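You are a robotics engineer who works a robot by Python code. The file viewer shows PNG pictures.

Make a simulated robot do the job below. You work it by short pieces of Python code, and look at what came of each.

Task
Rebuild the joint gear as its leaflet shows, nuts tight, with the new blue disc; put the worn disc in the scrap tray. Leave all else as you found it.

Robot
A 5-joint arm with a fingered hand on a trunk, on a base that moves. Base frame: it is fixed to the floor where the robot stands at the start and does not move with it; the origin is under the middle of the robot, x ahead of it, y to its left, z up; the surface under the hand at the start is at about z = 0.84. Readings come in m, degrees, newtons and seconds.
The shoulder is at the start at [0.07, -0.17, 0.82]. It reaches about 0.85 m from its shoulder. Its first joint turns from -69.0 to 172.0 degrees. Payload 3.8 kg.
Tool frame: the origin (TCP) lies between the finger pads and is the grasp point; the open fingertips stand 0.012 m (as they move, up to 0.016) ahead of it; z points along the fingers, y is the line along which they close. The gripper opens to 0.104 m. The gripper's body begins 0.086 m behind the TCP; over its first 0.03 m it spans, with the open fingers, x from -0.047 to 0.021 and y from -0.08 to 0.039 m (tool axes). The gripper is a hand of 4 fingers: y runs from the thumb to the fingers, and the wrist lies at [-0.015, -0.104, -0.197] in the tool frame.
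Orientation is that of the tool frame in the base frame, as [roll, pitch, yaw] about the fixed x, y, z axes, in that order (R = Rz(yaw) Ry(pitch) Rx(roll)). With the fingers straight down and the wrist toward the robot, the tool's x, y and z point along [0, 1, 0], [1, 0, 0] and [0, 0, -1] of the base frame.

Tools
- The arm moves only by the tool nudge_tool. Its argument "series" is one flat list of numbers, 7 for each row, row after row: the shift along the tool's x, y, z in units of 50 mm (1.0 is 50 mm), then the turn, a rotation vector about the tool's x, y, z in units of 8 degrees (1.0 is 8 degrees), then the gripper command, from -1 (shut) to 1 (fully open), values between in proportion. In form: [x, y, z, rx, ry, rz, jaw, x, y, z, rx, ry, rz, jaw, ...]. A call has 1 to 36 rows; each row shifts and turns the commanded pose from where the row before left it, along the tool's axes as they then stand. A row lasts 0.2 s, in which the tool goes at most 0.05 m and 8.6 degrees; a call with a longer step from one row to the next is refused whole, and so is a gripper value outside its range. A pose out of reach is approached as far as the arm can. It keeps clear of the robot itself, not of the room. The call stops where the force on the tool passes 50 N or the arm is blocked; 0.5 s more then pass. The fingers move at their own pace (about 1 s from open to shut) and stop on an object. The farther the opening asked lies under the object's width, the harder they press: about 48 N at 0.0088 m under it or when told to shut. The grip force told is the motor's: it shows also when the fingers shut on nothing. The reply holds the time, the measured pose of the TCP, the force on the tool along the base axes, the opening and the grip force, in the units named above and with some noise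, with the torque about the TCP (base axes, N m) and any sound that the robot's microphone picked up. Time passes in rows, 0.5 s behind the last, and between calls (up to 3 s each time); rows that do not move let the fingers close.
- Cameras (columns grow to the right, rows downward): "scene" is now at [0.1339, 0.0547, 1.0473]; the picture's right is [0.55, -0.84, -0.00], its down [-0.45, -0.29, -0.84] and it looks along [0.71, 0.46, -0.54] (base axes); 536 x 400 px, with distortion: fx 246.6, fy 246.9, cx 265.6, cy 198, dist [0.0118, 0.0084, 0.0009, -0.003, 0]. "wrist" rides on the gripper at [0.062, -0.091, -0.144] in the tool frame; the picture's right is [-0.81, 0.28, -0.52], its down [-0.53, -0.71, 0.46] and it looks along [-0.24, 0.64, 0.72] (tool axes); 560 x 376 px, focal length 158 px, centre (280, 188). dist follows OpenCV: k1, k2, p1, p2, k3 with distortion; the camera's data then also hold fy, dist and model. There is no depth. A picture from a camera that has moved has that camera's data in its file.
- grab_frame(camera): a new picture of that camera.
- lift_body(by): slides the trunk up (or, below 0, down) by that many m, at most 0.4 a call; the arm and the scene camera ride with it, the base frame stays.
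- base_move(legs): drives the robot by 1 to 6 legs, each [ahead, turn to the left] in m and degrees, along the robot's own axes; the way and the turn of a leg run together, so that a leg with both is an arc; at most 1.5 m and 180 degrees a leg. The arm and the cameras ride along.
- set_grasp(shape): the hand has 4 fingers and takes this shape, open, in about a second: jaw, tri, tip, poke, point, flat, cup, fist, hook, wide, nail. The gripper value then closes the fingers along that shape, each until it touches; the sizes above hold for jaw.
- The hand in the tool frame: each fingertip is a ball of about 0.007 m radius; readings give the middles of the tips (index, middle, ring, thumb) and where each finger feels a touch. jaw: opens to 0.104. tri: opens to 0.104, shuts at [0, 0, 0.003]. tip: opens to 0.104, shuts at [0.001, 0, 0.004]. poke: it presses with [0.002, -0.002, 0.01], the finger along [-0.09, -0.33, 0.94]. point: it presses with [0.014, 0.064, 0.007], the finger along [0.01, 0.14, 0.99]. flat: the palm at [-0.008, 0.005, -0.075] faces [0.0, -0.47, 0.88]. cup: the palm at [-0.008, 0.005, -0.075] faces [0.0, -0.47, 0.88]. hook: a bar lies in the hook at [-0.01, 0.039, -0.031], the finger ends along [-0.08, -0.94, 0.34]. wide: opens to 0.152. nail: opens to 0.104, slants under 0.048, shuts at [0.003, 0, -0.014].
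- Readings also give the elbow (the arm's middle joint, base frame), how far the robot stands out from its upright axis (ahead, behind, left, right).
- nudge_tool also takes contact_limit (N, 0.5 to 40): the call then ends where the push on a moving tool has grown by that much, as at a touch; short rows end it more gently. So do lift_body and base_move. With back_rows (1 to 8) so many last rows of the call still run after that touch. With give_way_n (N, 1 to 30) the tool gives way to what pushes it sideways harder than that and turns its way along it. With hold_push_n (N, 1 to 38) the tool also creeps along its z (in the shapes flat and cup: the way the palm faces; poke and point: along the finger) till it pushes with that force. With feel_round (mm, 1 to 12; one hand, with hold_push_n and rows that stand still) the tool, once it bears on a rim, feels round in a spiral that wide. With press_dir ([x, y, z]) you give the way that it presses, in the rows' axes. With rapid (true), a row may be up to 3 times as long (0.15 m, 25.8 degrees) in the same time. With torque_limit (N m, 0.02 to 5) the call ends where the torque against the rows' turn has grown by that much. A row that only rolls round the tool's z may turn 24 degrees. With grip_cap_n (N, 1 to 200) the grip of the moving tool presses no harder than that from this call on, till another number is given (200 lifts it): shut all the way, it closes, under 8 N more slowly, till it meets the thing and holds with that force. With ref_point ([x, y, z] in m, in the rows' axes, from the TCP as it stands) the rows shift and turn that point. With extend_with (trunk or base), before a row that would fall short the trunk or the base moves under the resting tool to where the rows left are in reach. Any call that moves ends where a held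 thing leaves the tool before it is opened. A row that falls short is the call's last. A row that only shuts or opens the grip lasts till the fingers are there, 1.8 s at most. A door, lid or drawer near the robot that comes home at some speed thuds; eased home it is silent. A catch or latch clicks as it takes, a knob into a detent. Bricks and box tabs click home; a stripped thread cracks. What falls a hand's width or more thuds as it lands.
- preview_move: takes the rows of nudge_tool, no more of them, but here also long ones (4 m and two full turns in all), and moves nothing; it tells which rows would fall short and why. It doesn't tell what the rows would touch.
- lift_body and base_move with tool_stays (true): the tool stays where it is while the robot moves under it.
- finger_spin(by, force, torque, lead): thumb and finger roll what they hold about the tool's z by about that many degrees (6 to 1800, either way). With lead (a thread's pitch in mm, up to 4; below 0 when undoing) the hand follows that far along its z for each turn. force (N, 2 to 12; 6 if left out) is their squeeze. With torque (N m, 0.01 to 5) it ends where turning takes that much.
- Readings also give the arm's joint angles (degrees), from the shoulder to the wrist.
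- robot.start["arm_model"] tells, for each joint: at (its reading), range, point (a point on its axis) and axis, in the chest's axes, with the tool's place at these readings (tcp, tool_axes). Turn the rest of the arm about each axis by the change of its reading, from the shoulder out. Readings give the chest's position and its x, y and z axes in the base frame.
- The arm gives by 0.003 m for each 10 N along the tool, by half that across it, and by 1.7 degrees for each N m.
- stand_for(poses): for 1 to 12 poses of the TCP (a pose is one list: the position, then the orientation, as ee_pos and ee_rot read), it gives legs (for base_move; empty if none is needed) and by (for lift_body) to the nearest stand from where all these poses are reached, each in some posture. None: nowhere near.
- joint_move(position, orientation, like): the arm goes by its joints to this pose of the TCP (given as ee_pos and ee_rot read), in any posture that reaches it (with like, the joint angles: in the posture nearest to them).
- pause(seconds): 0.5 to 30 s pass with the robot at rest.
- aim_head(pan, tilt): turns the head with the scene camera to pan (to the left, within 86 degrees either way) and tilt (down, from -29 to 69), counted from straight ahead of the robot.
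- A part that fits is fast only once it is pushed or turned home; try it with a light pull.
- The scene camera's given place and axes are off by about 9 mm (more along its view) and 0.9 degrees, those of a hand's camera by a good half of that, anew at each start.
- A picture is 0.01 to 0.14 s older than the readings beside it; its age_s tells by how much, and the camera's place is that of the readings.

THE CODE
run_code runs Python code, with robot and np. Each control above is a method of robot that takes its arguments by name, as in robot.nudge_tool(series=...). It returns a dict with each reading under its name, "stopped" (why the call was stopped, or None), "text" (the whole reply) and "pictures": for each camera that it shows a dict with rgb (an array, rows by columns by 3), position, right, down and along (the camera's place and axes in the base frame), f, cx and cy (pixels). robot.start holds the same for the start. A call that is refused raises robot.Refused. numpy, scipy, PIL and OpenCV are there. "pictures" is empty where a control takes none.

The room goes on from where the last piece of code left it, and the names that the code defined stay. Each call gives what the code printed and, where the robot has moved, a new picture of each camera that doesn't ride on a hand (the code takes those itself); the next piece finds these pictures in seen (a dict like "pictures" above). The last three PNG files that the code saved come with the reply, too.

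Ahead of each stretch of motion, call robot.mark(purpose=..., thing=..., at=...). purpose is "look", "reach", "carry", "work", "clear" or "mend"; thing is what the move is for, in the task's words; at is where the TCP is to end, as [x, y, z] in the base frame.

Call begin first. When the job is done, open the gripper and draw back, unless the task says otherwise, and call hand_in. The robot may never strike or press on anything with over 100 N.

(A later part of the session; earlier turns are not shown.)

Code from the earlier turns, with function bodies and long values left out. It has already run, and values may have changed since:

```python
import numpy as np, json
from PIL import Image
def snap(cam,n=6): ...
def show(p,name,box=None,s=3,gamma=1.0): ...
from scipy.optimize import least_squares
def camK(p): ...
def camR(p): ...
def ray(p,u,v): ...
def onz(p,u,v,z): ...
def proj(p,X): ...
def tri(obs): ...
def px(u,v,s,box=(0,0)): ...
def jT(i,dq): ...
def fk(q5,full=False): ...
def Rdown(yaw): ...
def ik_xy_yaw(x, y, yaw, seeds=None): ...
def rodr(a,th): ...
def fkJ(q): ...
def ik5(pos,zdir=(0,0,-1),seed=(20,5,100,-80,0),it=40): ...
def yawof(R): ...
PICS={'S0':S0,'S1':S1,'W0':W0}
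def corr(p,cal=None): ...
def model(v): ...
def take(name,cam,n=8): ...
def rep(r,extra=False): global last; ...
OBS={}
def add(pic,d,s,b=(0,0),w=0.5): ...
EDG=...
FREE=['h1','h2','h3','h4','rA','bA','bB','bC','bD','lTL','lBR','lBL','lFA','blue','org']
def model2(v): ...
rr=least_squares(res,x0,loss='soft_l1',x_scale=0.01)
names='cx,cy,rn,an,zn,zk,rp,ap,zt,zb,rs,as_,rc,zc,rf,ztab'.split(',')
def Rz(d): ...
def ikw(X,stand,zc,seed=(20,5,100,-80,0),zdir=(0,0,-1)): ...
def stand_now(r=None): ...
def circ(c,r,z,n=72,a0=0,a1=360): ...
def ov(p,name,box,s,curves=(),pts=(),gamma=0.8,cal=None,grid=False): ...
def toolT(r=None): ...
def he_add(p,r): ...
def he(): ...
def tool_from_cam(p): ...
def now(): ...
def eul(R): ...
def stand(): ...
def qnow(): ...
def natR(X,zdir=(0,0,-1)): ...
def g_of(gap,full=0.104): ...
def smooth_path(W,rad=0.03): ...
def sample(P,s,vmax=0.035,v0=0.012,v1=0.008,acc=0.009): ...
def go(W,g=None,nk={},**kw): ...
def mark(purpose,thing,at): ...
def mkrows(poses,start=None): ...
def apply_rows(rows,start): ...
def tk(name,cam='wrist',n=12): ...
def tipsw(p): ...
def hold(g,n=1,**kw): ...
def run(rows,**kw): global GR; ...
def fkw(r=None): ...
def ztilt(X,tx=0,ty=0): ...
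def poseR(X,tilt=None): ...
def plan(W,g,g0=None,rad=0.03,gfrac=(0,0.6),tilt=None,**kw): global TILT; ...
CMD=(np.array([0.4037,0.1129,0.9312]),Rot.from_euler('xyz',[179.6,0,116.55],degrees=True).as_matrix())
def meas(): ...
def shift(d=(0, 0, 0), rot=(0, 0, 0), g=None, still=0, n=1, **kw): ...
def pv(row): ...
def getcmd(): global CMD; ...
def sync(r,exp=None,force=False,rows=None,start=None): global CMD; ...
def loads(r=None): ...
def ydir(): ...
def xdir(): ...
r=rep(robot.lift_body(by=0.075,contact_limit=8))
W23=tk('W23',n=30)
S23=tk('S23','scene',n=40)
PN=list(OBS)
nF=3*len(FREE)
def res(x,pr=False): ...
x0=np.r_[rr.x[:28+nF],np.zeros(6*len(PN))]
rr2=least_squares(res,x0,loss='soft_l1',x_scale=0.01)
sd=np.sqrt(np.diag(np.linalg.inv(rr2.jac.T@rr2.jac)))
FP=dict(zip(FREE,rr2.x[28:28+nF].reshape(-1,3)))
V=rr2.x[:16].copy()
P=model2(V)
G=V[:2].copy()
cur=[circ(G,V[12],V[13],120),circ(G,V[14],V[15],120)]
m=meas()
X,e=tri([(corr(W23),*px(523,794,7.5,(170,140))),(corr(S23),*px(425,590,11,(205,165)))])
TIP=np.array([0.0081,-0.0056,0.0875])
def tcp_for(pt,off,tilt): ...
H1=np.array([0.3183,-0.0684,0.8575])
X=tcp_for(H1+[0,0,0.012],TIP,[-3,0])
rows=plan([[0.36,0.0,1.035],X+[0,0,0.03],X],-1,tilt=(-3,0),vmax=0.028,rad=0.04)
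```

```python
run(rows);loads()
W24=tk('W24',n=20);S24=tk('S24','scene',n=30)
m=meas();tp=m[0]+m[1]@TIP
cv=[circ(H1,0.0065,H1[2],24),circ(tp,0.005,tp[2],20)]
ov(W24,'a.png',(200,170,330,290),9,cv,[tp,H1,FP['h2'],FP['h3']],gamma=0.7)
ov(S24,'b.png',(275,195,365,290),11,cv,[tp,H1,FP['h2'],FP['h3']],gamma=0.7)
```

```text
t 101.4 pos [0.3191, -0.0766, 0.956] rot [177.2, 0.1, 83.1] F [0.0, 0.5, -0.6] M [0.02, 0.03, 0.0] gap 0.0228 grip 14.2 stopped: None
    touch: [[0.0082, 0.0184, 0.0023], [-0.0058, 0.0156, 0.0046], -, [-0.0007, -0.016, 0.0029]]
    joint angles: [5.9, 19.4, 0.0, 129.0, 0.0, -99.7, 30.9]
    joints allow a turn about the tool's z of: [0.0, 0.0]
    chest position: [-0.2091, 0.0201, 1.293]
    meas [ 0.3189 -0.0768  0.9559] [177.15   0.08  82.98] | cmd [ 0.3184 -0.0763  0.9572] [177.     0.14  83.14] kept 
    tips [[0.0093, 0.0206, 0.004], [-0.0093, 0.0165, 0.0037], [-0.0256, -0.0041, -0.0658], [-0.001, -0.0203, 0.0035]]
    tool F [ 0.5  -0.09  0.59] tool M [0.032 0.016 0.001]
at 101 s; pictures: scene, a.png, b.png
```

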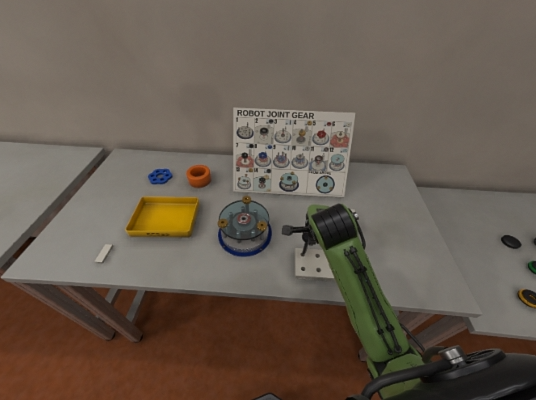

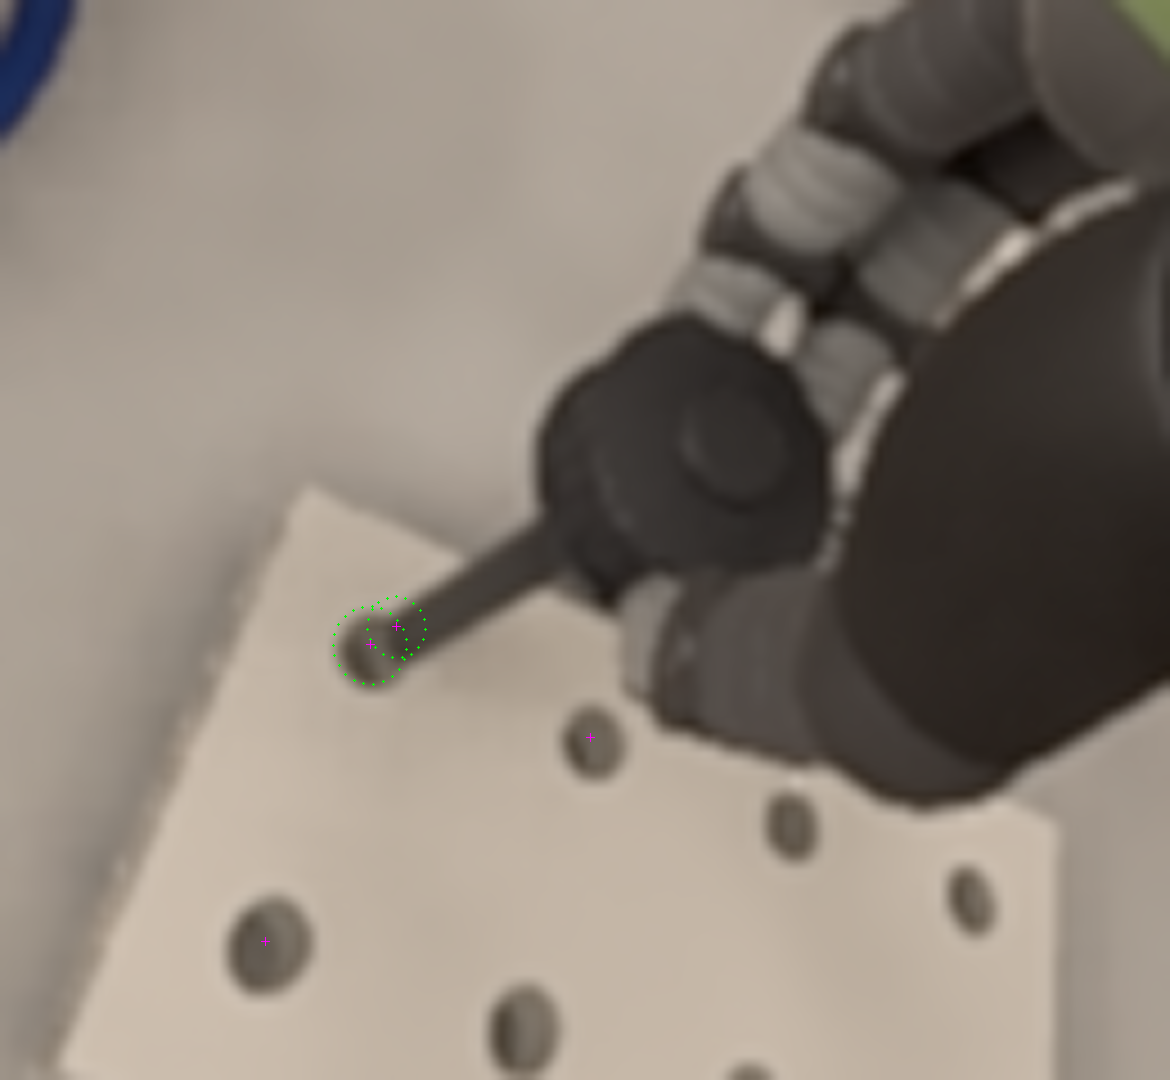

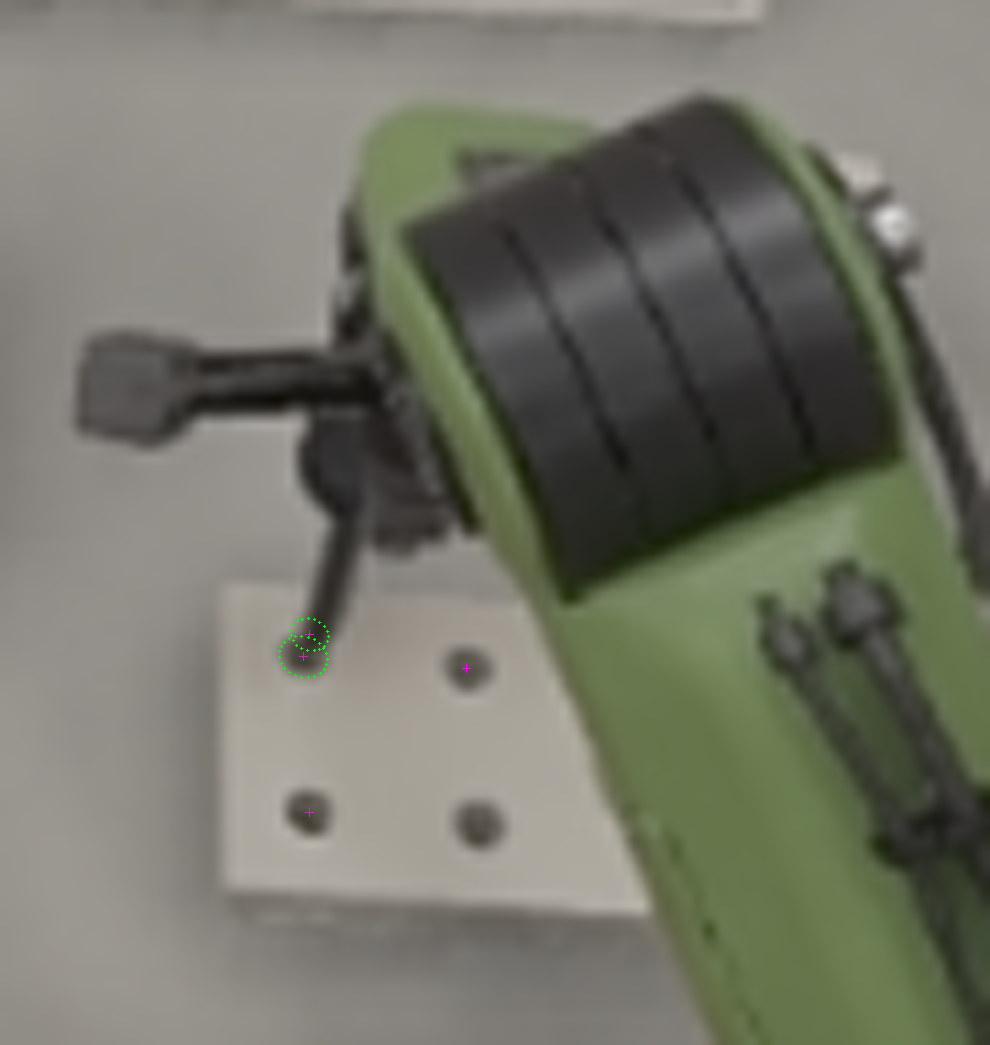

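```python
from scipy.ndimage import map_coordinates
def samp(p,uv,ch=None):
    im=p['rgb'] if ch is None else ch
    if im.ndim==3: im=im.mean(2)
    uv=np.array(uv);return map_coordinates(im,[uv[...,1],uv[...,0]],order=3,mode='nearest')
def rodline(p,a,b,hw,n=12):
    a=np.array(a);b=np.array(b);d=(b-a)/np.linalg.norm(b-a);nn=np.array([-d[1],d[0]]);out=[];s=np.linspace(-hw,hw,81)
    for t in np.linspace(0,1,n):
        c=a+(b-a)*t;v=samp(p,c+s[:,None]*nn);i0=np.argmin(v);lo_=v[i0]
        L=(v[0]+lo_)/2;Rr=(v[-1]+lo_)/2
        i=np.where(v[:i0]>L)[0];j=np.where(v[i0:]>Rr)[0]
        if len(i)==0 or len(j)==0: continue
        i=i[-1];j=j[0]+i0
        sl=s[i]+(L-v[i])/(v[i+1]-v[i])*(s[1]-s[0]);sr=s[j-1]+(Rr-v[j-1])/(v[j]-v[j-1])*(s[1]-s[0])
        out.append([*(c+nn*(sl+sr)/2),sr-sl])
    return np.array(out)
Lw=rodline(W24,px(425,625,9,(200,170)),px(520,562,9,(200,170)),6);Ls=rodline(S24,px(326,612,11,(275,195)),px(338,555,11,(275,195)),3.2,6)
Lw23=rodline(W23,px(610,715,7.5,(170,140)),px(660,688,7.5,(170,140)),6,6);Ls23=rodline(S23,px(398,505,11,(205,165)),px(393,420,11,(205,165)),2.8,8)
print(Lw,Ls,Lw23,Ls23,sep='\n')
def plane(p,L):
    c=corr(p);A=np.array([ray(c,u,v) for u,v,_ in L]);n=np.linalg.svd(A)[2][-1];return n,np.array(c['position'])
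def axis_at(z,pl):
    A=np.array([n[:2] for n,o in pl]);b=np.array([n@o-n[2]*z for n,o in pl]);return np.linalg.lstsq(A,b,rcond=None)[0]
pl=[plane(W24,Lw),plane(S24,Ls)]
for z in (0.8575,0.87,0.9,0.95):print(z,axis_at(z,pl))
a=ov(W24,None,(230,220,270,255),18,gamma=0.7);b=ov(S24,None,(292,235,322,262),23,gamma=0.7)
Image.fromarray(np.hstack([a[:621],b[:621]])).save('a.png')
a=[ov(w,None,(235,190,305,255),10,gamma=0.5) for w in (W23,W24)]
Image.fromarray(np.hstack(a)).save('b.png')
```

```text
[[246.7665 238.983    6.0807]
 [247.7333 238.3574   6.2117]
 [248.7142 237.7532   6.2842]
 [249.7303 237.2021   6.2781]
 [250.6682 236.533    6.2942]
 [251.6453 235.923    6.2151]
 [252.7045 235.4368   6.0455]
 [253.6598 234.794    6.198 ]
 [254.5915 234.1155   6.4687]
 [255.5633 233.4977   6.489 ]
 [256.537  232.8825   6.6222]
 [257.5389 232.31     6.8101]]
[[304.0896 250.1624   3.1778]
 [304.3912 249.1436   3.3583]
 [304.6259 248.1107   3.2032]
 [304.9237 247.0911   3.2047]
 [305.1885 246.0646   3.2044]
 [305.4372 245.0346   3.1802]]
[[250.8335 234.7769   6.0136]
 [252.1336 233.9953   6.0952]
 [253.5022 233.3406   6.0026]
 [254.8179 232.5879   6.2466]
 [256.062  231.7026   6.6704]
 [257.3233 230.8494   6.8047]]
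[[240.6567 210.4587   2.5305]
 [240.6223 209.353    2.764 ]
 [240.6538 208.2434   2.8626]
 [240.566  207.1409   2.9639]
 [240.6017 206.0311   3.2389]
 [240.5753 204.9249   3.2813]
 [240.5461 203.8189   3.2735]
 [240.4497 202.7169   3.0549]]
0.8575 [ 0.3184 -0.0712]
0.87 [ 0.3181 -0.0713]
0.9 [ 0.3174 -0.0716]
0.95 [ 0.3162 -0.0721]
at 101 s; pictures: a.png, b.png
```

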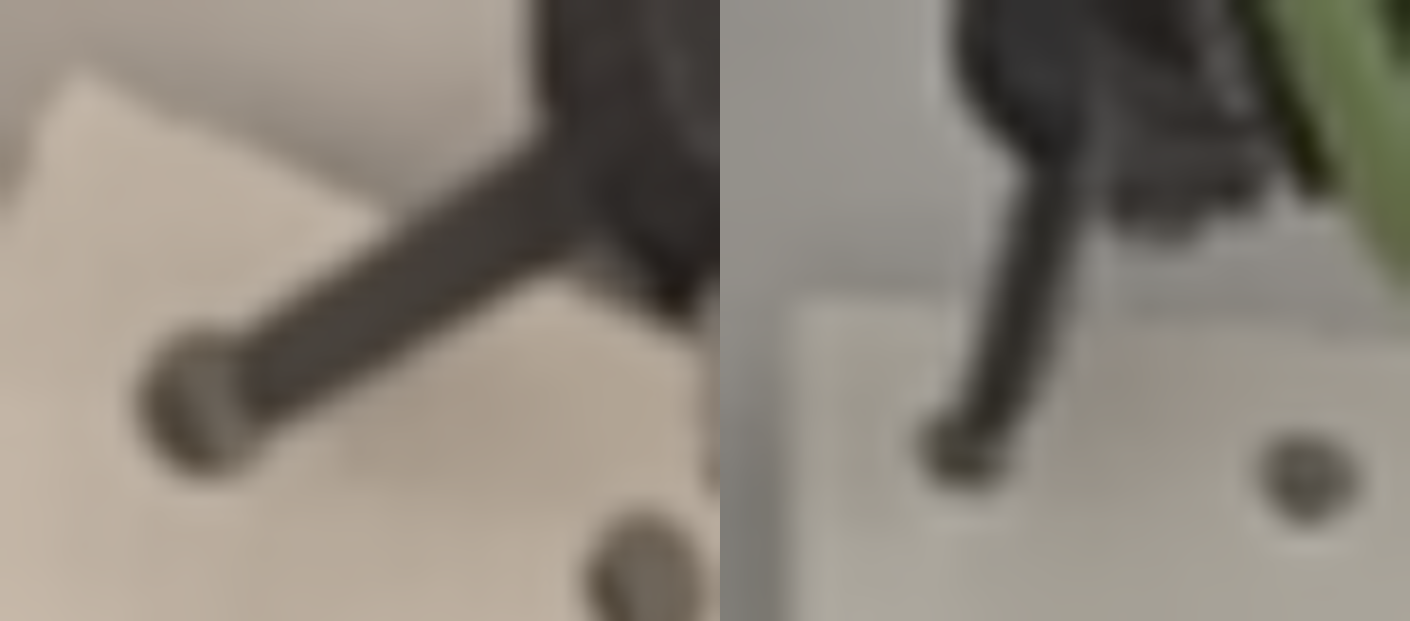

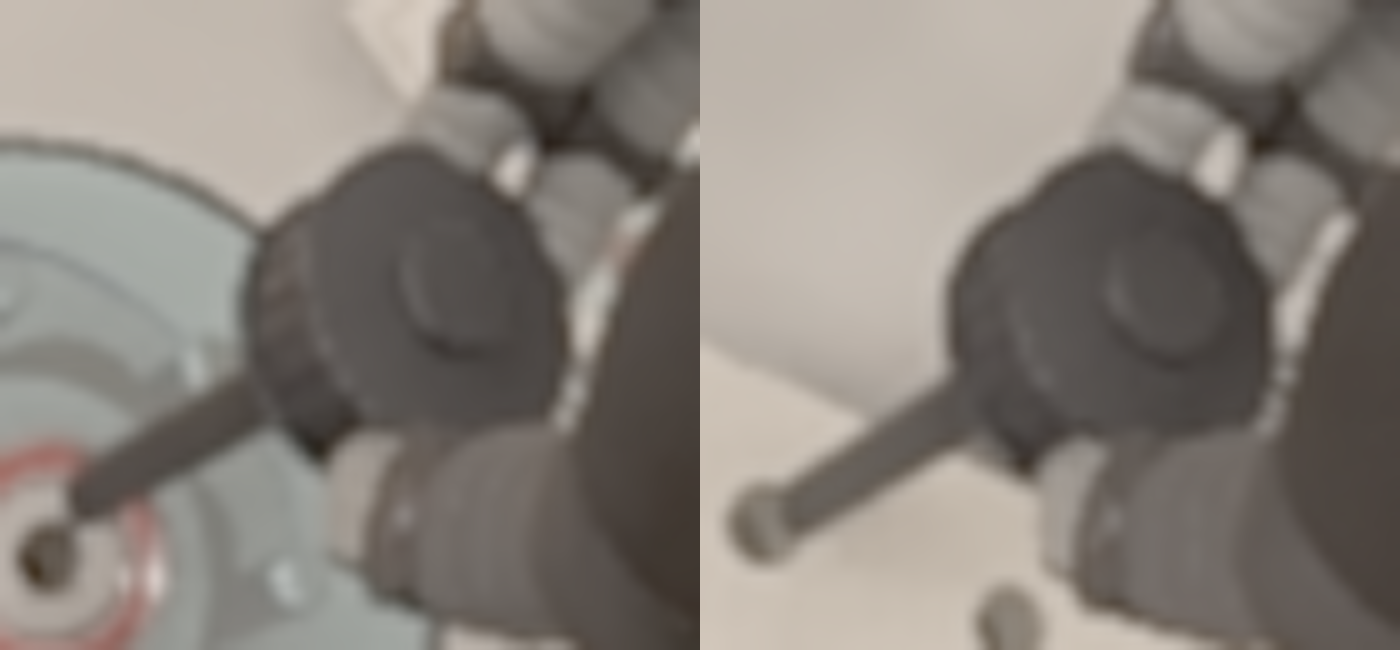

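```python
X=CMD[0]+[-0.0003,0.003,0]
go([X+[0,0,-0.004],X+[0,0,-0.032]],nk=dict(contact_limit=3),vmax=0.004,v0=0.004,v1=0.003,rad=0.002);loads()
W25=tk('W25',n=20);S25=tk('S25','scene',n=30)
ov(W25,'a.png',(200,170,330,290),9,gamma=0.7)
```

```text
t 102.9 pos [0.3182, -0.0748, 0.947] rot [177.1, 0.2, 84.1] F [-0.3, -0.3, -1.2] M [-0.05, 0.02, -0.02] gap 0.0219 grip 13.7 stopped: stopped in row 5: the force on the tool changed by as much as was asked; the commanded pose now lies on the row's line, as far along as the tool got
    touch: [[0.0075, 0.017, 0.0022], [-0.0062, 0.0151, 0.0055], -, [0.0015, -0.0162, 0.002]]
    joint angles: [5.0, 18.8, 0.0, 128.0, 0.0, -97.5, 29.9]
    joints allow a turn about the tool's z of: [0.0, 0.0]
    chest position: [-0.2092, 0.0201, 1.293]
    stopped in row 5: the force on the tool changed by as much as was asked; the commanded pose now lies on the row's line, as far along as the tool got
    meas [ 0.3184 -0.0737  0.947 ] [177.15   0.15  84.19] | cmd [ 0.3182 -0.0736  0.9475] [177.01   0.17  84.65] read 
    tips [[0.0093, 0.0206, 0.004], [-0.0093, 0.0165, 0.0037], [-0.0256, -0.0041, -0.0658], [-0.0005, -0.0201, 0.0032]]
    tool F [-0.32 -0.33  1.19] tool M [ 0.015 -0.053  0.017]
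at 103 s; pictures: scene, a.png
```

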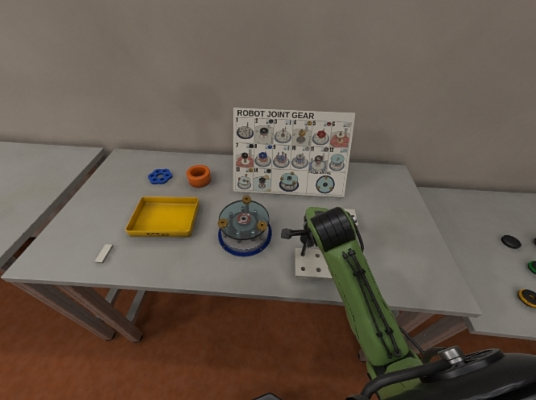

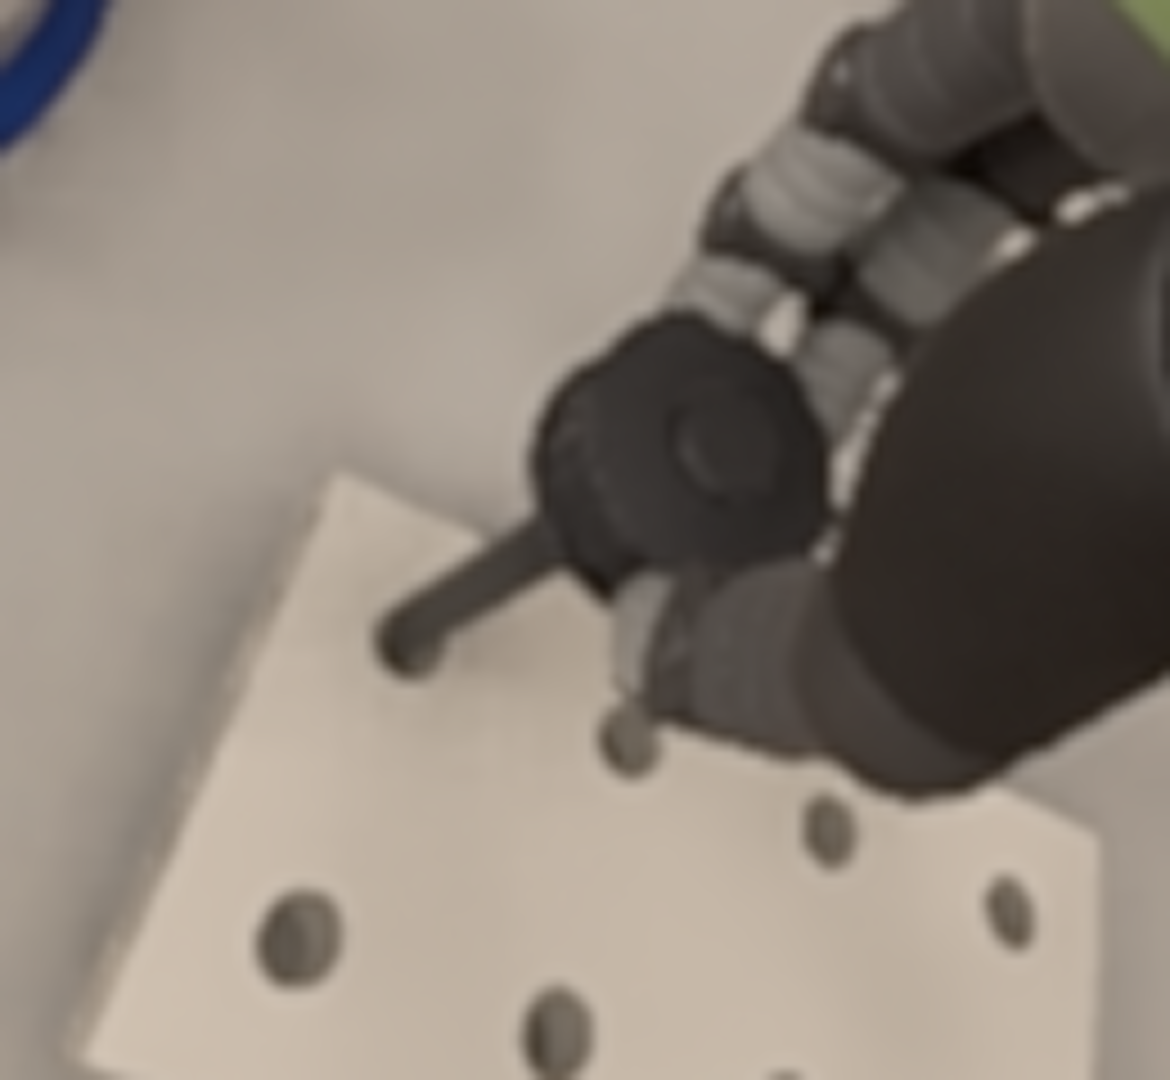

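```python
X=CMD[0]+[-0.0013,-0.0016,0]
go([X,X+[0,0,-0.02]],nk=dict(contact_limit=3),vmax=0.003,v0=0.002,v1=0.003,rad=0.0005);loads()
W26=tk('W26',n=20);S26=tk('S26','scene',n=30)
ov(W26,'a.png',(200,170,330,290),9,gamma=0.7)
```

```text
t 105.3 pos [0.3175, -0.0761, 0.931] rot [177.0, 0.0, 84.8] F [-0.8, 0.0, -0.2] M [-0.03, 0.0, 0.03] gap 0.0218 grip 14.2 stopped: stopped in row 8: the force on the tool changed by as much as was asked; the commanded pose now lies on the row's line, as far along as the tool got
    touch: [[0.0083, 0.0185, 0.0031], [-0.005, 0.0147, 0.0053], -, [0.0018, -0.0152, 0.0019]]
    joint angles: [2.6, 18.9, 0.0, 126.5, 0.0, -93.4, 30.2]
    joints allow a turn about the tool's z of: [0.0, 0.0]
    chest position: [-0.2095, 0.02, 1.293]
    stopped in row 8: the force on the tool changed by as much as was asked; the commanded pose now lies on the row's line, as far along as the tool got
    meas [ 0.3175 -0.0755  0.9307] [177.     0.02  84.78] | cmd [ 0.3173 -0.0752  0.9301] [177.01   0.12  84.97] read 
    tips [[0.0093, 0.0206, 0.004], [-0.0093, 0.0165, 0.0037], [-0.0256, -0.0041, -0.0658], [0.0006, -0.0205, 0.0027]]
    tool F [-0.07 -0.81  0.16] tool M [-0.003 -0.028 -0.032]
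at 105 s; pictures: scene, a.png
```

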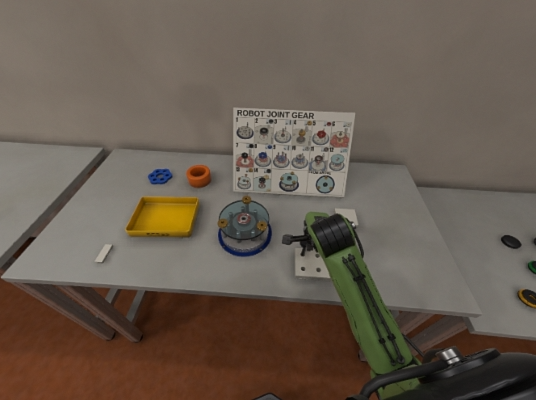

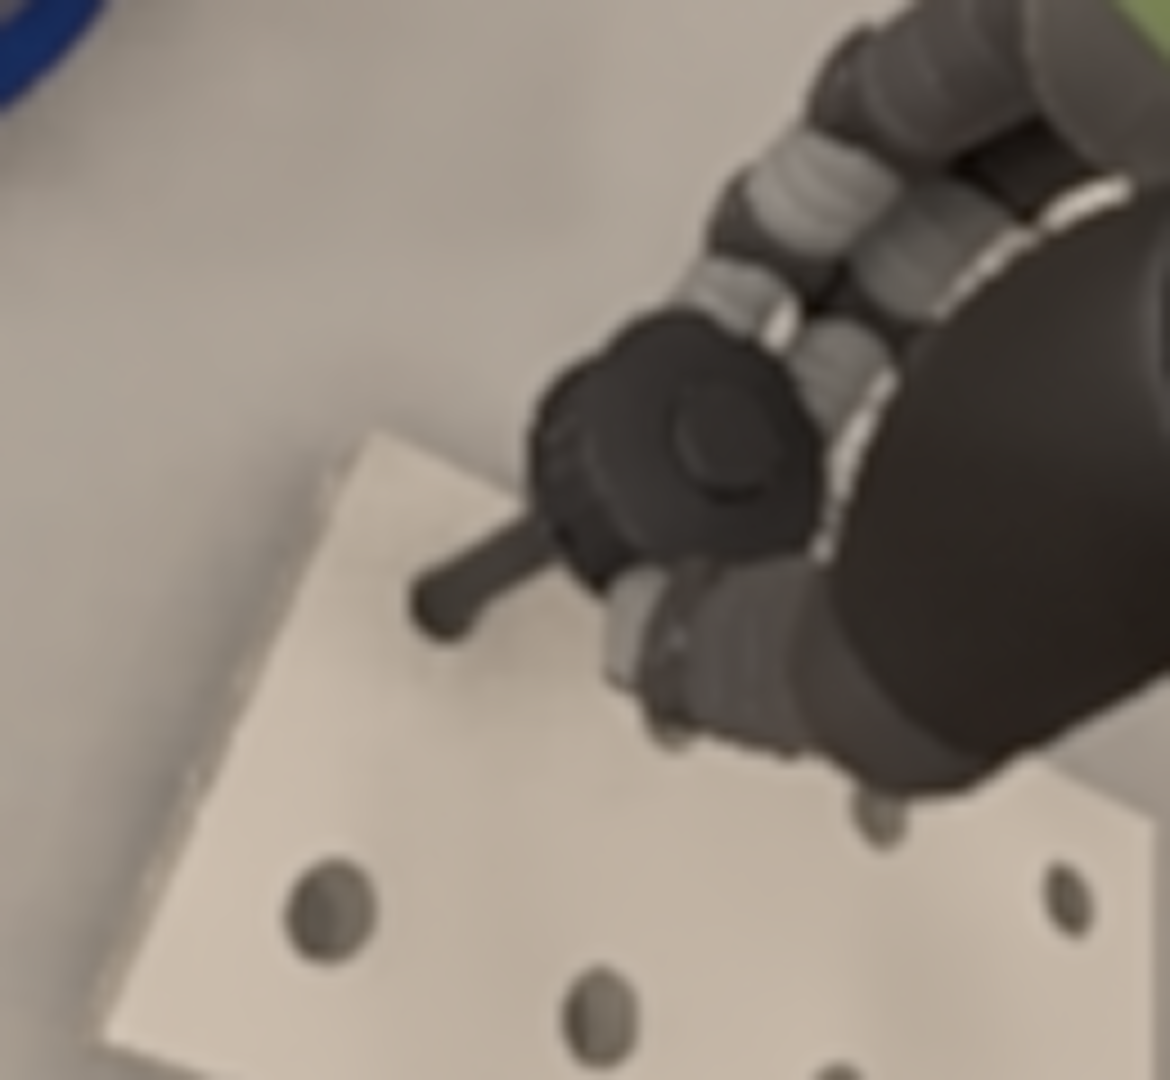

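```python
RACK_UP=(CMD[0].copy(),CMD[1].copy())
piv=np.array([H1[0],H1[1],0.850]);offp=CMD[1].T@(piv-CMD[0]);print(offp)
def lean_pose(t):
    X=CMD[0].copy()
    for i in range(5):
        R=poseR(X,[t,0]);X=piv-R@offp
    return X,R
poses=[(*lean_pose(t),-1) for t in np.arange(-4.5,-17,-1.5)]
for X,R,_ in poses[::4]:print(X,eul(R))
rows=mkrows(poses);print(robot.preview_move(series=rows)['text'])
run(rows,contact_limit=2.0,torque_limit=0.07);loads()
W27=tk('W27',n=20)
ov(W27,'a.png',(200,170,330,290),9,gamma=0.7)
```

```text
[ 0.007  -0.0037  0.08  ]
[ 0.3154 -0.0748  0.93  ] [175.5118   0.3267  86.5672]
[ 0.3079 -0.0734  0.9295] [169.6605   1.839   93.0982]
[ 0.3004 -0.0722  0.9283] [164.1596   4.6791  99.9154]
every row is in reach
fingertips at the last pose, as now bent (base frame): [[0.32, -0.06, 0.93], [0.319, -0.078, 0.93], [0.282, -0.097, 0.993], [0.282, -0.075, 0.92]]
t 107.3 pos [0.3064, -0.0731, 0.9304] rot [168.7, 2.3, 94.3] F [2.7, -1.4, 0.8] M [-0.01, 0.01, 0.0] gap 0.0226 grip 13.6 stopped: stopped in row 7: the force on the tool changed by as much as was asked; the commanded pose now lies on the row's line, as far along as the tool got
    touch: [[0.0084, 0.0197, 0.0015], [-0.0049, 0.0159, 0.0053], -, [0.0012, -0.0141, 0.0021]]
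    joint angles: [-5.7, 20.8, 0.0, 131.0, 0.0, -80.0, 25.2]
    joints allow a turn about the tool's z of: [0.0, 0.0]
    chest position: [-0.2089, 0.0197, 1.293]
    stopped in row 7: the force on the tool changed by as much as was asked; the commanded pose now lies on the row's line, as far along as the tool got
    meas [ 0.307  -0.0733  0.9302] [168.63   2.23  94.28] | cmd [ 0.3072 -0.0736  0.9298] [168.23   2.42  94.77] read 
    tips [[0.0081, 0.0221, 0.0036], [-0.0094, 0.0183, 0.0043], [-0.0256, -0.0041, -0.0658], [0.0008, -0.0192, 0.0029]]
    tool F [-1.65  2.67 -0.19] tool M [ 0.011 -0.009 -0.002]
at 107 s; pictures: scene, a.png
```

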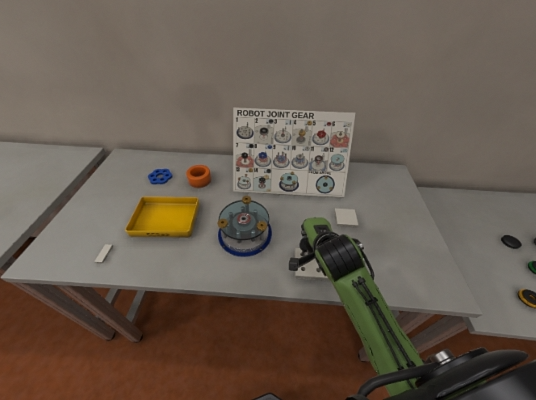

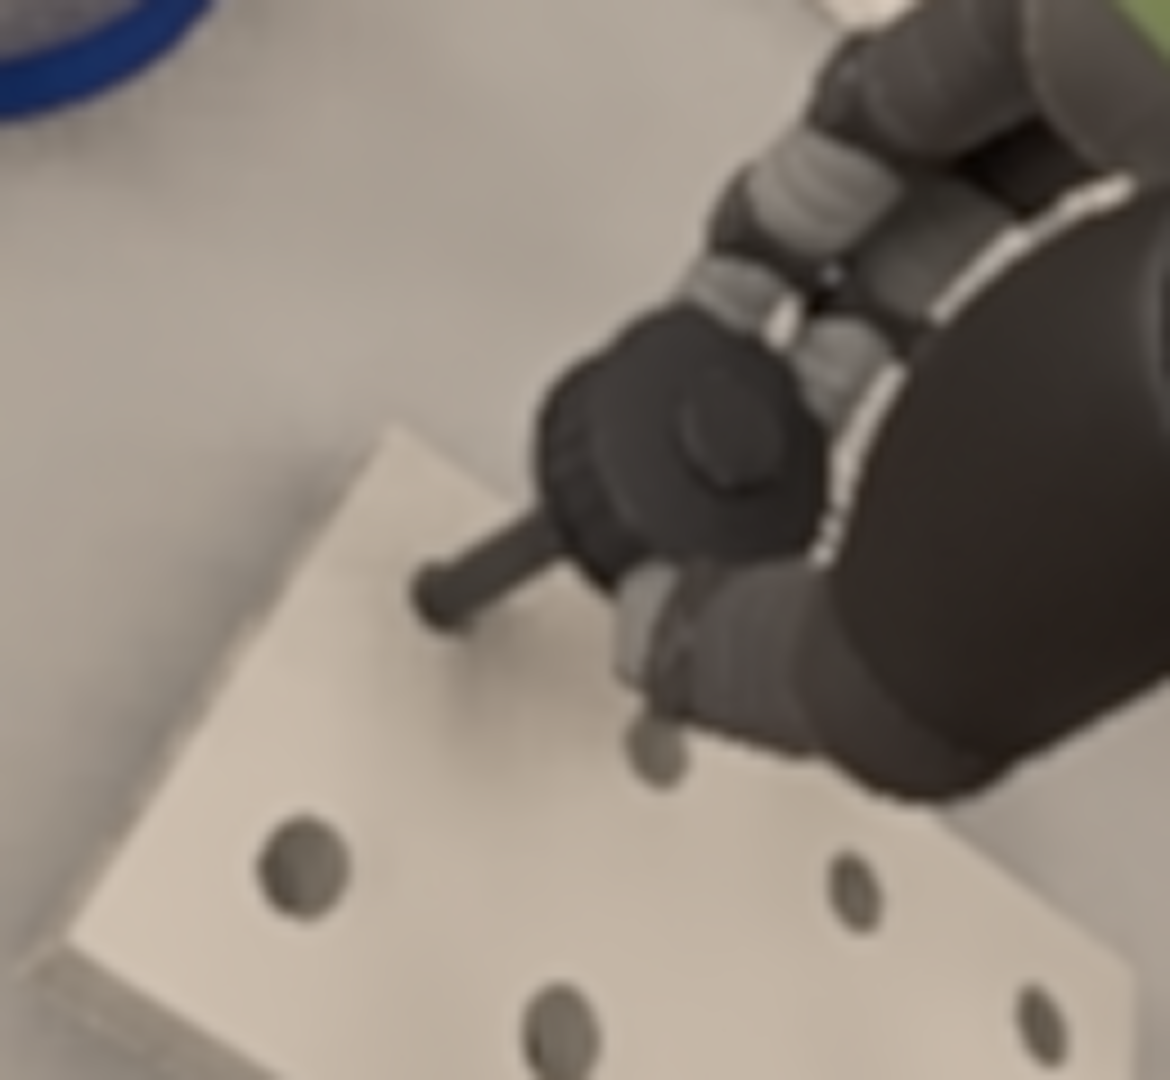

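```python
RACK_LEAN=(CMD[0].copy(),CMD[1].copy());TILT=[-12,0]
mark('clear','knob with its shaft',[0.33,-0.03,0.985])
hold(g_of(0.055),2)
W28=tk('W28',n=20)
a=[ov(w,None,(225,180,315,270),8,gamma=0.6) for w in (W27,W28)]
Image.fromarray(np.hstack(a)).save('a.png')
N=[np.array(P['n%d'%i]) for i in range(3)];print(N)
```

```text
t 108.9 pos [0.3064, -0.0731, 0.93] rot [168.1, 2.3, 94.7] F [0.9, -0.1, 0.0] M [0.01, 0.03, 0.01] gap 0.0564 grip 0.0 stopped: None
    mean force: [0.32, 0.01, 0.04]
    joint angles: [-6.2, 21.0, 0.0, 130.9, 0.0, -78.9, 25.2]
    joints allow a turn about the tool's z of: [0.0, 0.0]
    chest position: [-0.2093, 0.02, 1.293]
    meas [ 0.3066 -0.0737  0.9298] [168.07   2.28  94.68] | cmd [ 0.3072 -0.0736  0.9298] [168.23   2.42  94.77] kept 
    tips [[0.008, 0.034, 0.0042], [-0.0095, 0.0351, 0.0042], [-0.0253, -0.0072, -0.0562], [-0.0003, -0.0356, 0.0028]]
[array([0.469 , 0.1093, 0.9322]), array([0.3713, 0.1714, 0.9322]), array([0.3663, 0.0557, 0.9322])]
at 109 s; pictures: scene, a.png
```

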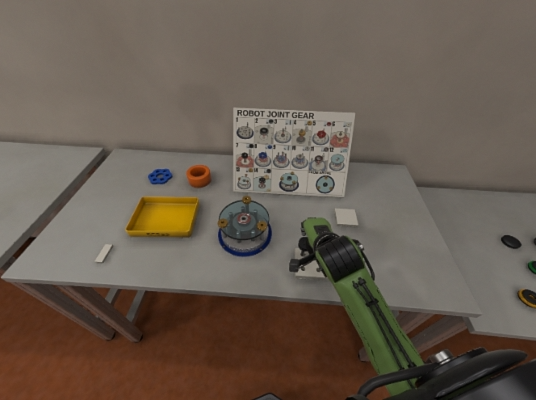

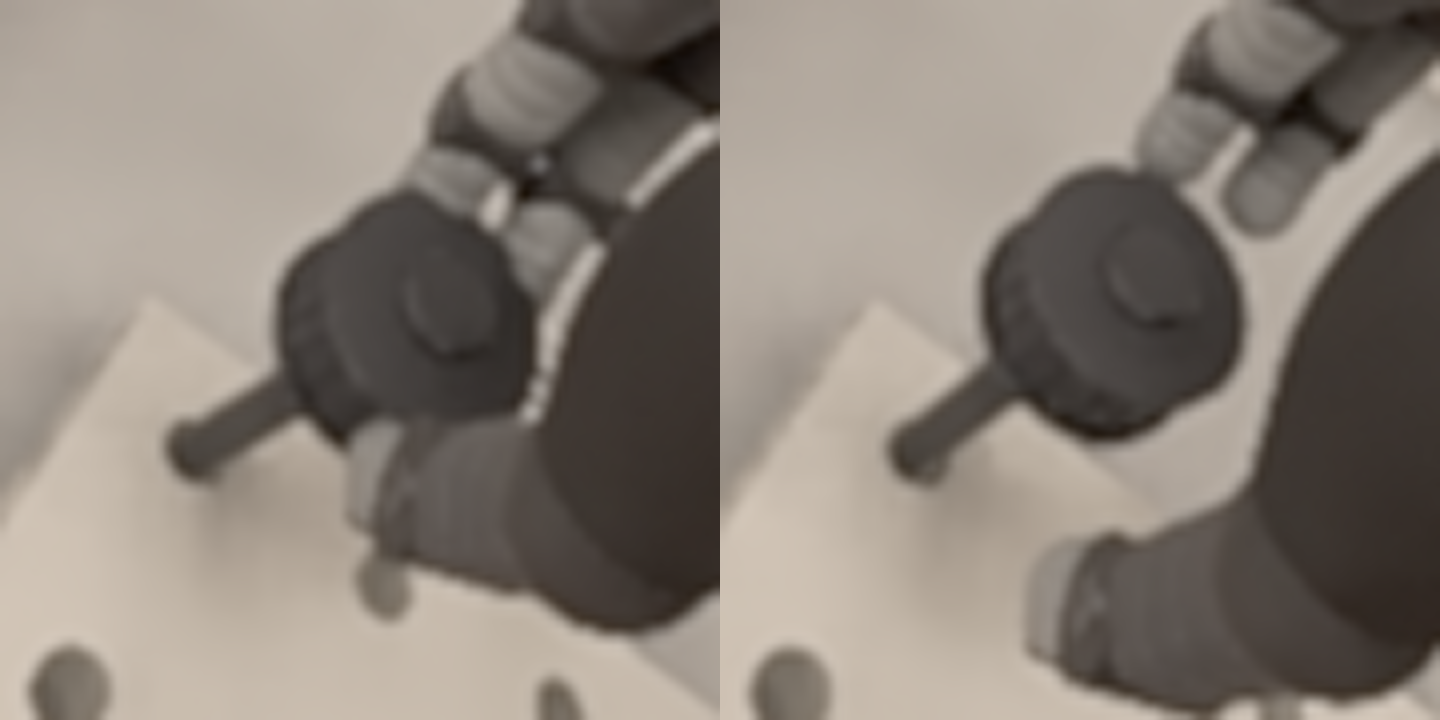

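```python
mark('reach','first nut',[N[2][0],N[2][1],0.9325])
X0=CMD[0]-CMD[1][:,2]*0.03
rows=plan([X0,[0.34,0.0,0.978],[N[2][0],N[2][1],0.975]],0.6,tilt=(0,0),vmax=0.03,rad=0.02,gfrac=(0,0.5))
print(len(rows)//7,np.abs(np.array(rows).reshape(-1,7)).max(0));print(np.array(rows).reshape(-1,7)[:3]);print(robot.preview_move(series=rows)['text'])
run(rows)
rep(robot.set_grasp(shape='tip'));GR=1.0;print(last['fingertips'])
W29=tk('W29',n=20);S29=tk('S29','scene',n=20)
ov(W29,'a.png',(140,120,360,340),6,cur+[circ(n,0.015,n[2],30) for n in N],N+tipsw(W29),gamma=0.7)
```

```text
8 [0.4523 0.2947 0.3321 0.2681 0.0967 0.5054 0.6   ]
[[ 0.      0.     -0.2882  0.2681  0.0318  0.3789  0.1933]
 [ 0.1976  0.1115 -0.3321  0.2605  0.0715  0.1543  0.3288]
 [ 0.4523  0.2635 -0.1075  0.2603  0.0967 -0.2662  0.4644]]
every row is in reach
fingertips at the last pose, as now bent (base frame): [[0.396, 0.074, 0.971], [0.402, 0.058, 0.971], [0.368, 0.03, 1.031], [0.332, 0.044, 0.972]]
t 110.9 pos [0.3662, 0.0566, 0.9757] rot [-179.9, 0.0, 108.5] F [0.2, 0.1, 0.3] M [0.0, -0.01, 0.04] gap 0.0847 grip 0.1 stopped: None
    joint angles: [22.7, 0.8, 0.0, 112.7, 0.0, -98.4, 1.1]
    joints allow a turn about the tool's z of: [0.0, 0.0]
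    chest position: [-0.2093, 0.0203, 1.293]
    meas [0.3661 0.0562 0.9752] [-179.99    0.06  108.49] | cmd [0.3663 0.0557 0.975 ] [180.    0.  108.4] kept 
    tips [[0.0081, 0.0482, 0.0045], [-0.0088, 0.0494, 0.004], [-0.0253, -0.0072, -0.0562], [0.0001, -0.0504, 0.0033]]
t 111.8 pos [0.3659, 0.0565, 0.9756] rot [179.9, 0.0, 108.6] F [-0.6, 0.1, 0.4] M [-0.01, 0.03, -0.03] gap 0.0903 grip 0.0 stopped: None
    joint angles: [22.7, 0.8, 0.0, 112.7, 0.0, -98.4, 1.1]
    chest position: [-0.2093, 0.0201, 1.293]
[[0.0006, 0.0582, 0.002], [-0.0083, -0.0037, -0.0445], [-0.0253, -0.0072, -0.0562], [0.0005, -0.0603, 0.0014]]
at 116 s; pictures: scene, a.png
```

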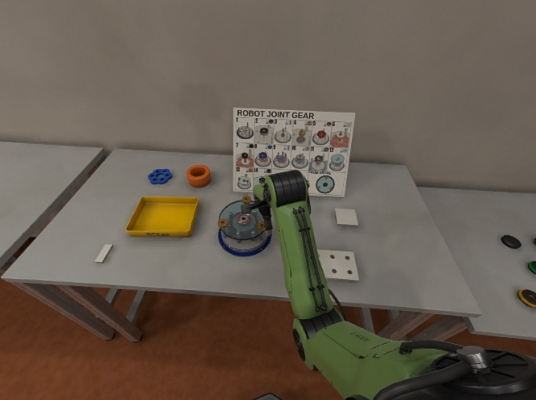

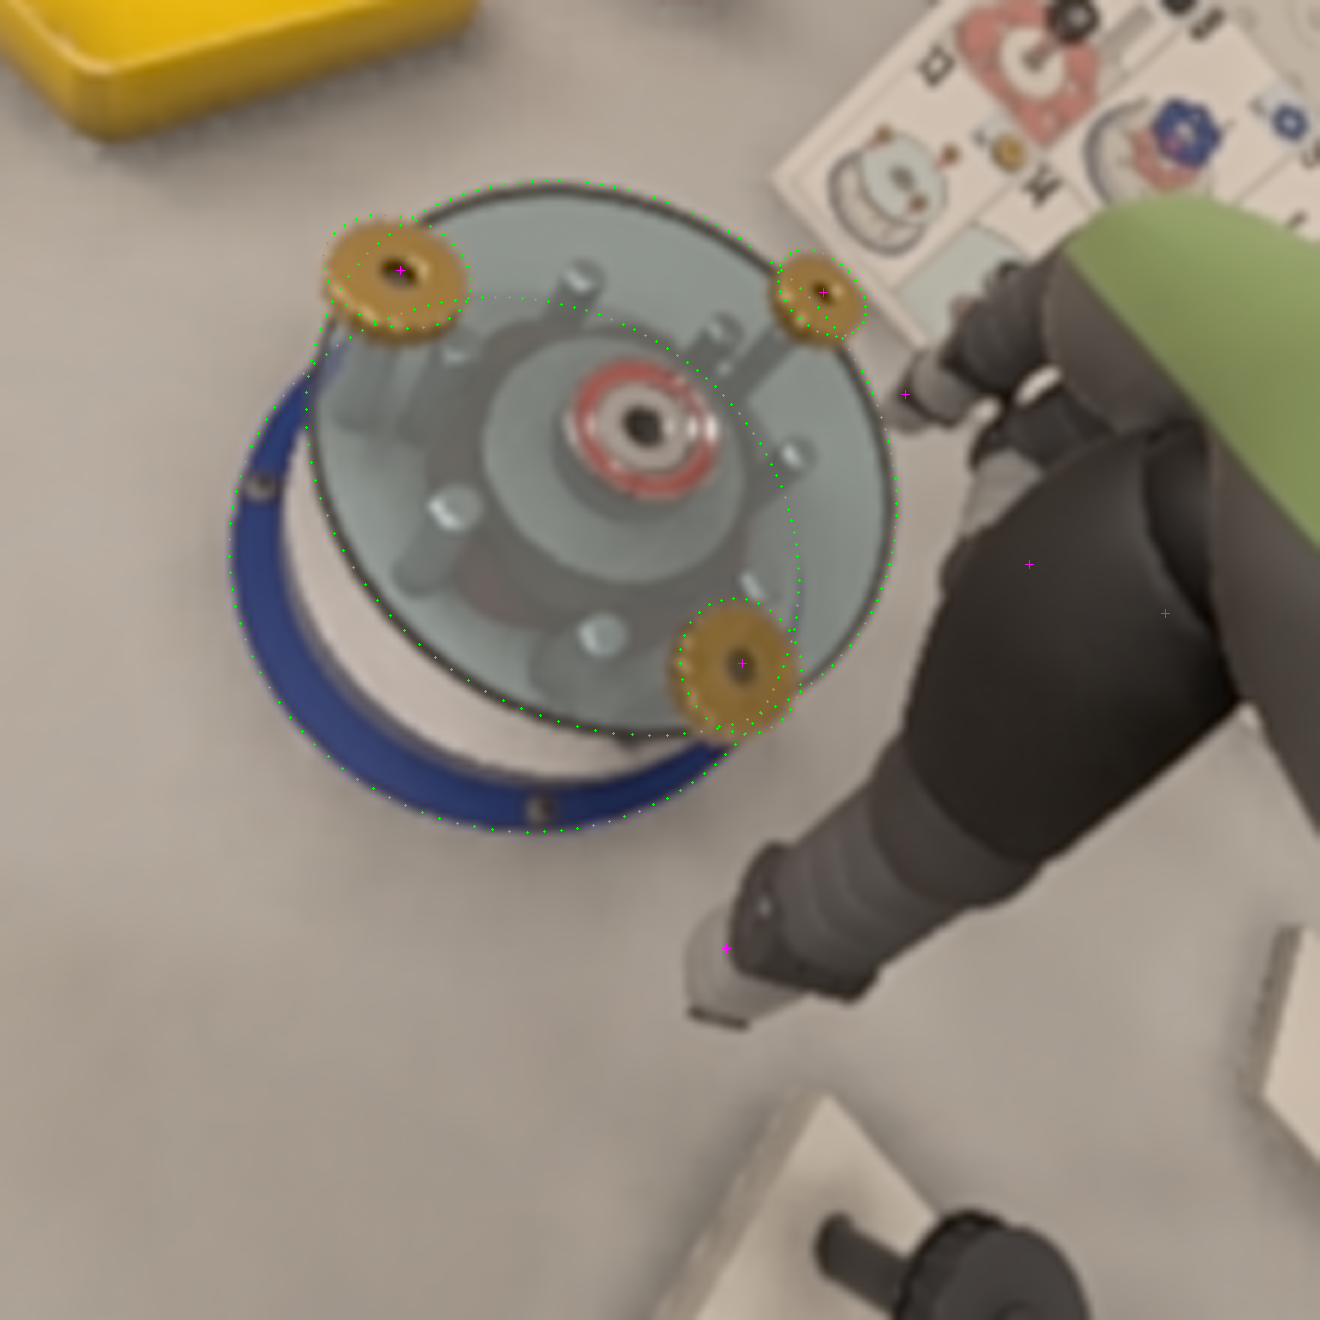

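```python
go([[N[2][0],N[2][1],0.9322]],g_of(0.042),vmax=0.016,gfrac=(0,0.4))
W30=tk('W30',n=20)
mark('work','first nut',[N[2][0],N[2][1],0.944])
r=rep(robot.finger_spin(by=-720,force=8,lead=-1.0),True);sync(r)
W31=tk('W31',n=20)
a=[ov(w,None,(235,175,315,265),9,[circ(N[2],0.015,N[2][2],30)],[N[2]]+tipsw(w),gamma=0.7) for w in (W30,W31)]
Image.fromarray(np.hstack(a)).save('a.png')
```

```text
t 119.5 pos [0.367, 0.0535, 0.9311] rot [180.0, 0.0, 108.6] F [-0.5, -0.1, -0.7] M [-0.04, 0.01, 0.0] gap 0.049 grip 3.0 stopped: None
    joint angles: [18.5, 0.8, 0.0, 108.8, 0.0, -90.4, 1.1]
    joints allow a turn about the tool's z of: [0.0, 0.0]
    chest position: [-0.2093, 0.0201, 1.293]
    meas [0.3664 0.0551 0.9315] [-179.94    0.06  108.58] | cmd [0.3663 0.0557 0.9322] [-180.     -0.    108.45] kept 
    tips [[0.0009, 0.0311, 0.0037], [-0.0091, -0.0041, -0.0477], [-0.0253, -0.0072, -0.0562], [0.0004, -0.0299, 0.0026]]
t 123.0 pos [0.3673, 0.0535, 0.9309] rot [179.9, 0.0, 108.6] F [0.9, -0.7, 0.3] M [0.02, -0.01, -0.02] gap 0.0268 grip 8.7 stopped: the wrist has no room to roll
    clock: 123.0
    ee_pos: [0.3673, 0.0535, 0.9309]
    ee_rot: [179.9, 0.0, 108.6]
    wrist_force: [0.9, -0.7, 0.3]
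    mean force: [0.83, -0.09, -0.04]
    moment: [0.02, -0.01, -0.02]
    finger_gap: 0.0268
    grasp_force: 8.7
    shape: tip
    fingertips: [[0.0003, 0.0199, 0.0046], [-0.0078, -0.0024, -0.0578], [-0.0253, -0.0053, -0.0648], [0.0004, -0.0202, 0.0017]]
    touch: [[-0.0001, 0.0155, 0.0035], -, -, [0.0003, -0.0132, 0.0018]]
    joint angles: [18.5, 0.8, 0.0, 108.8, 0.0, -90.3, 1.1]
    elbow: [0.0417, -0.0758, 0.9805]
    trunk travel left (down, up): [-0.746, 0.194]
    robot x, y, heading: [-0.2086, 0.0182, 19.6]
    stands out: [0.6, 0.272, 0.309, 0.309]
    chest position: [-0.2091, 0.0201, 1.293]
    chest axes: [[0.9413, 0.3376, -0.0003], [-0.3376, 0.9413, 0.0002], [0.0003, -0.0001, 1.0]]
    head pan, tilt: [-18.0, 45.1]
    fingers rolled: 0.0
    strokes: 0
    stopped: the wrist has no room to roll
    meas [0.3667 0.0552 0.9314] [179.99   0.05 108.58] | cmd [0.3663 0.0556 0.932 ] [180.     0.03 108.46] read 
    tips [[0.0003, 0.0199, 0.0046], [-0.0078, -0.0024, -0.0578], [-0.0253, -0.0053, -0.0648], [0.0004, -0.0202, 0.0017]]
at 123 s; pictures: scene, a.png
```

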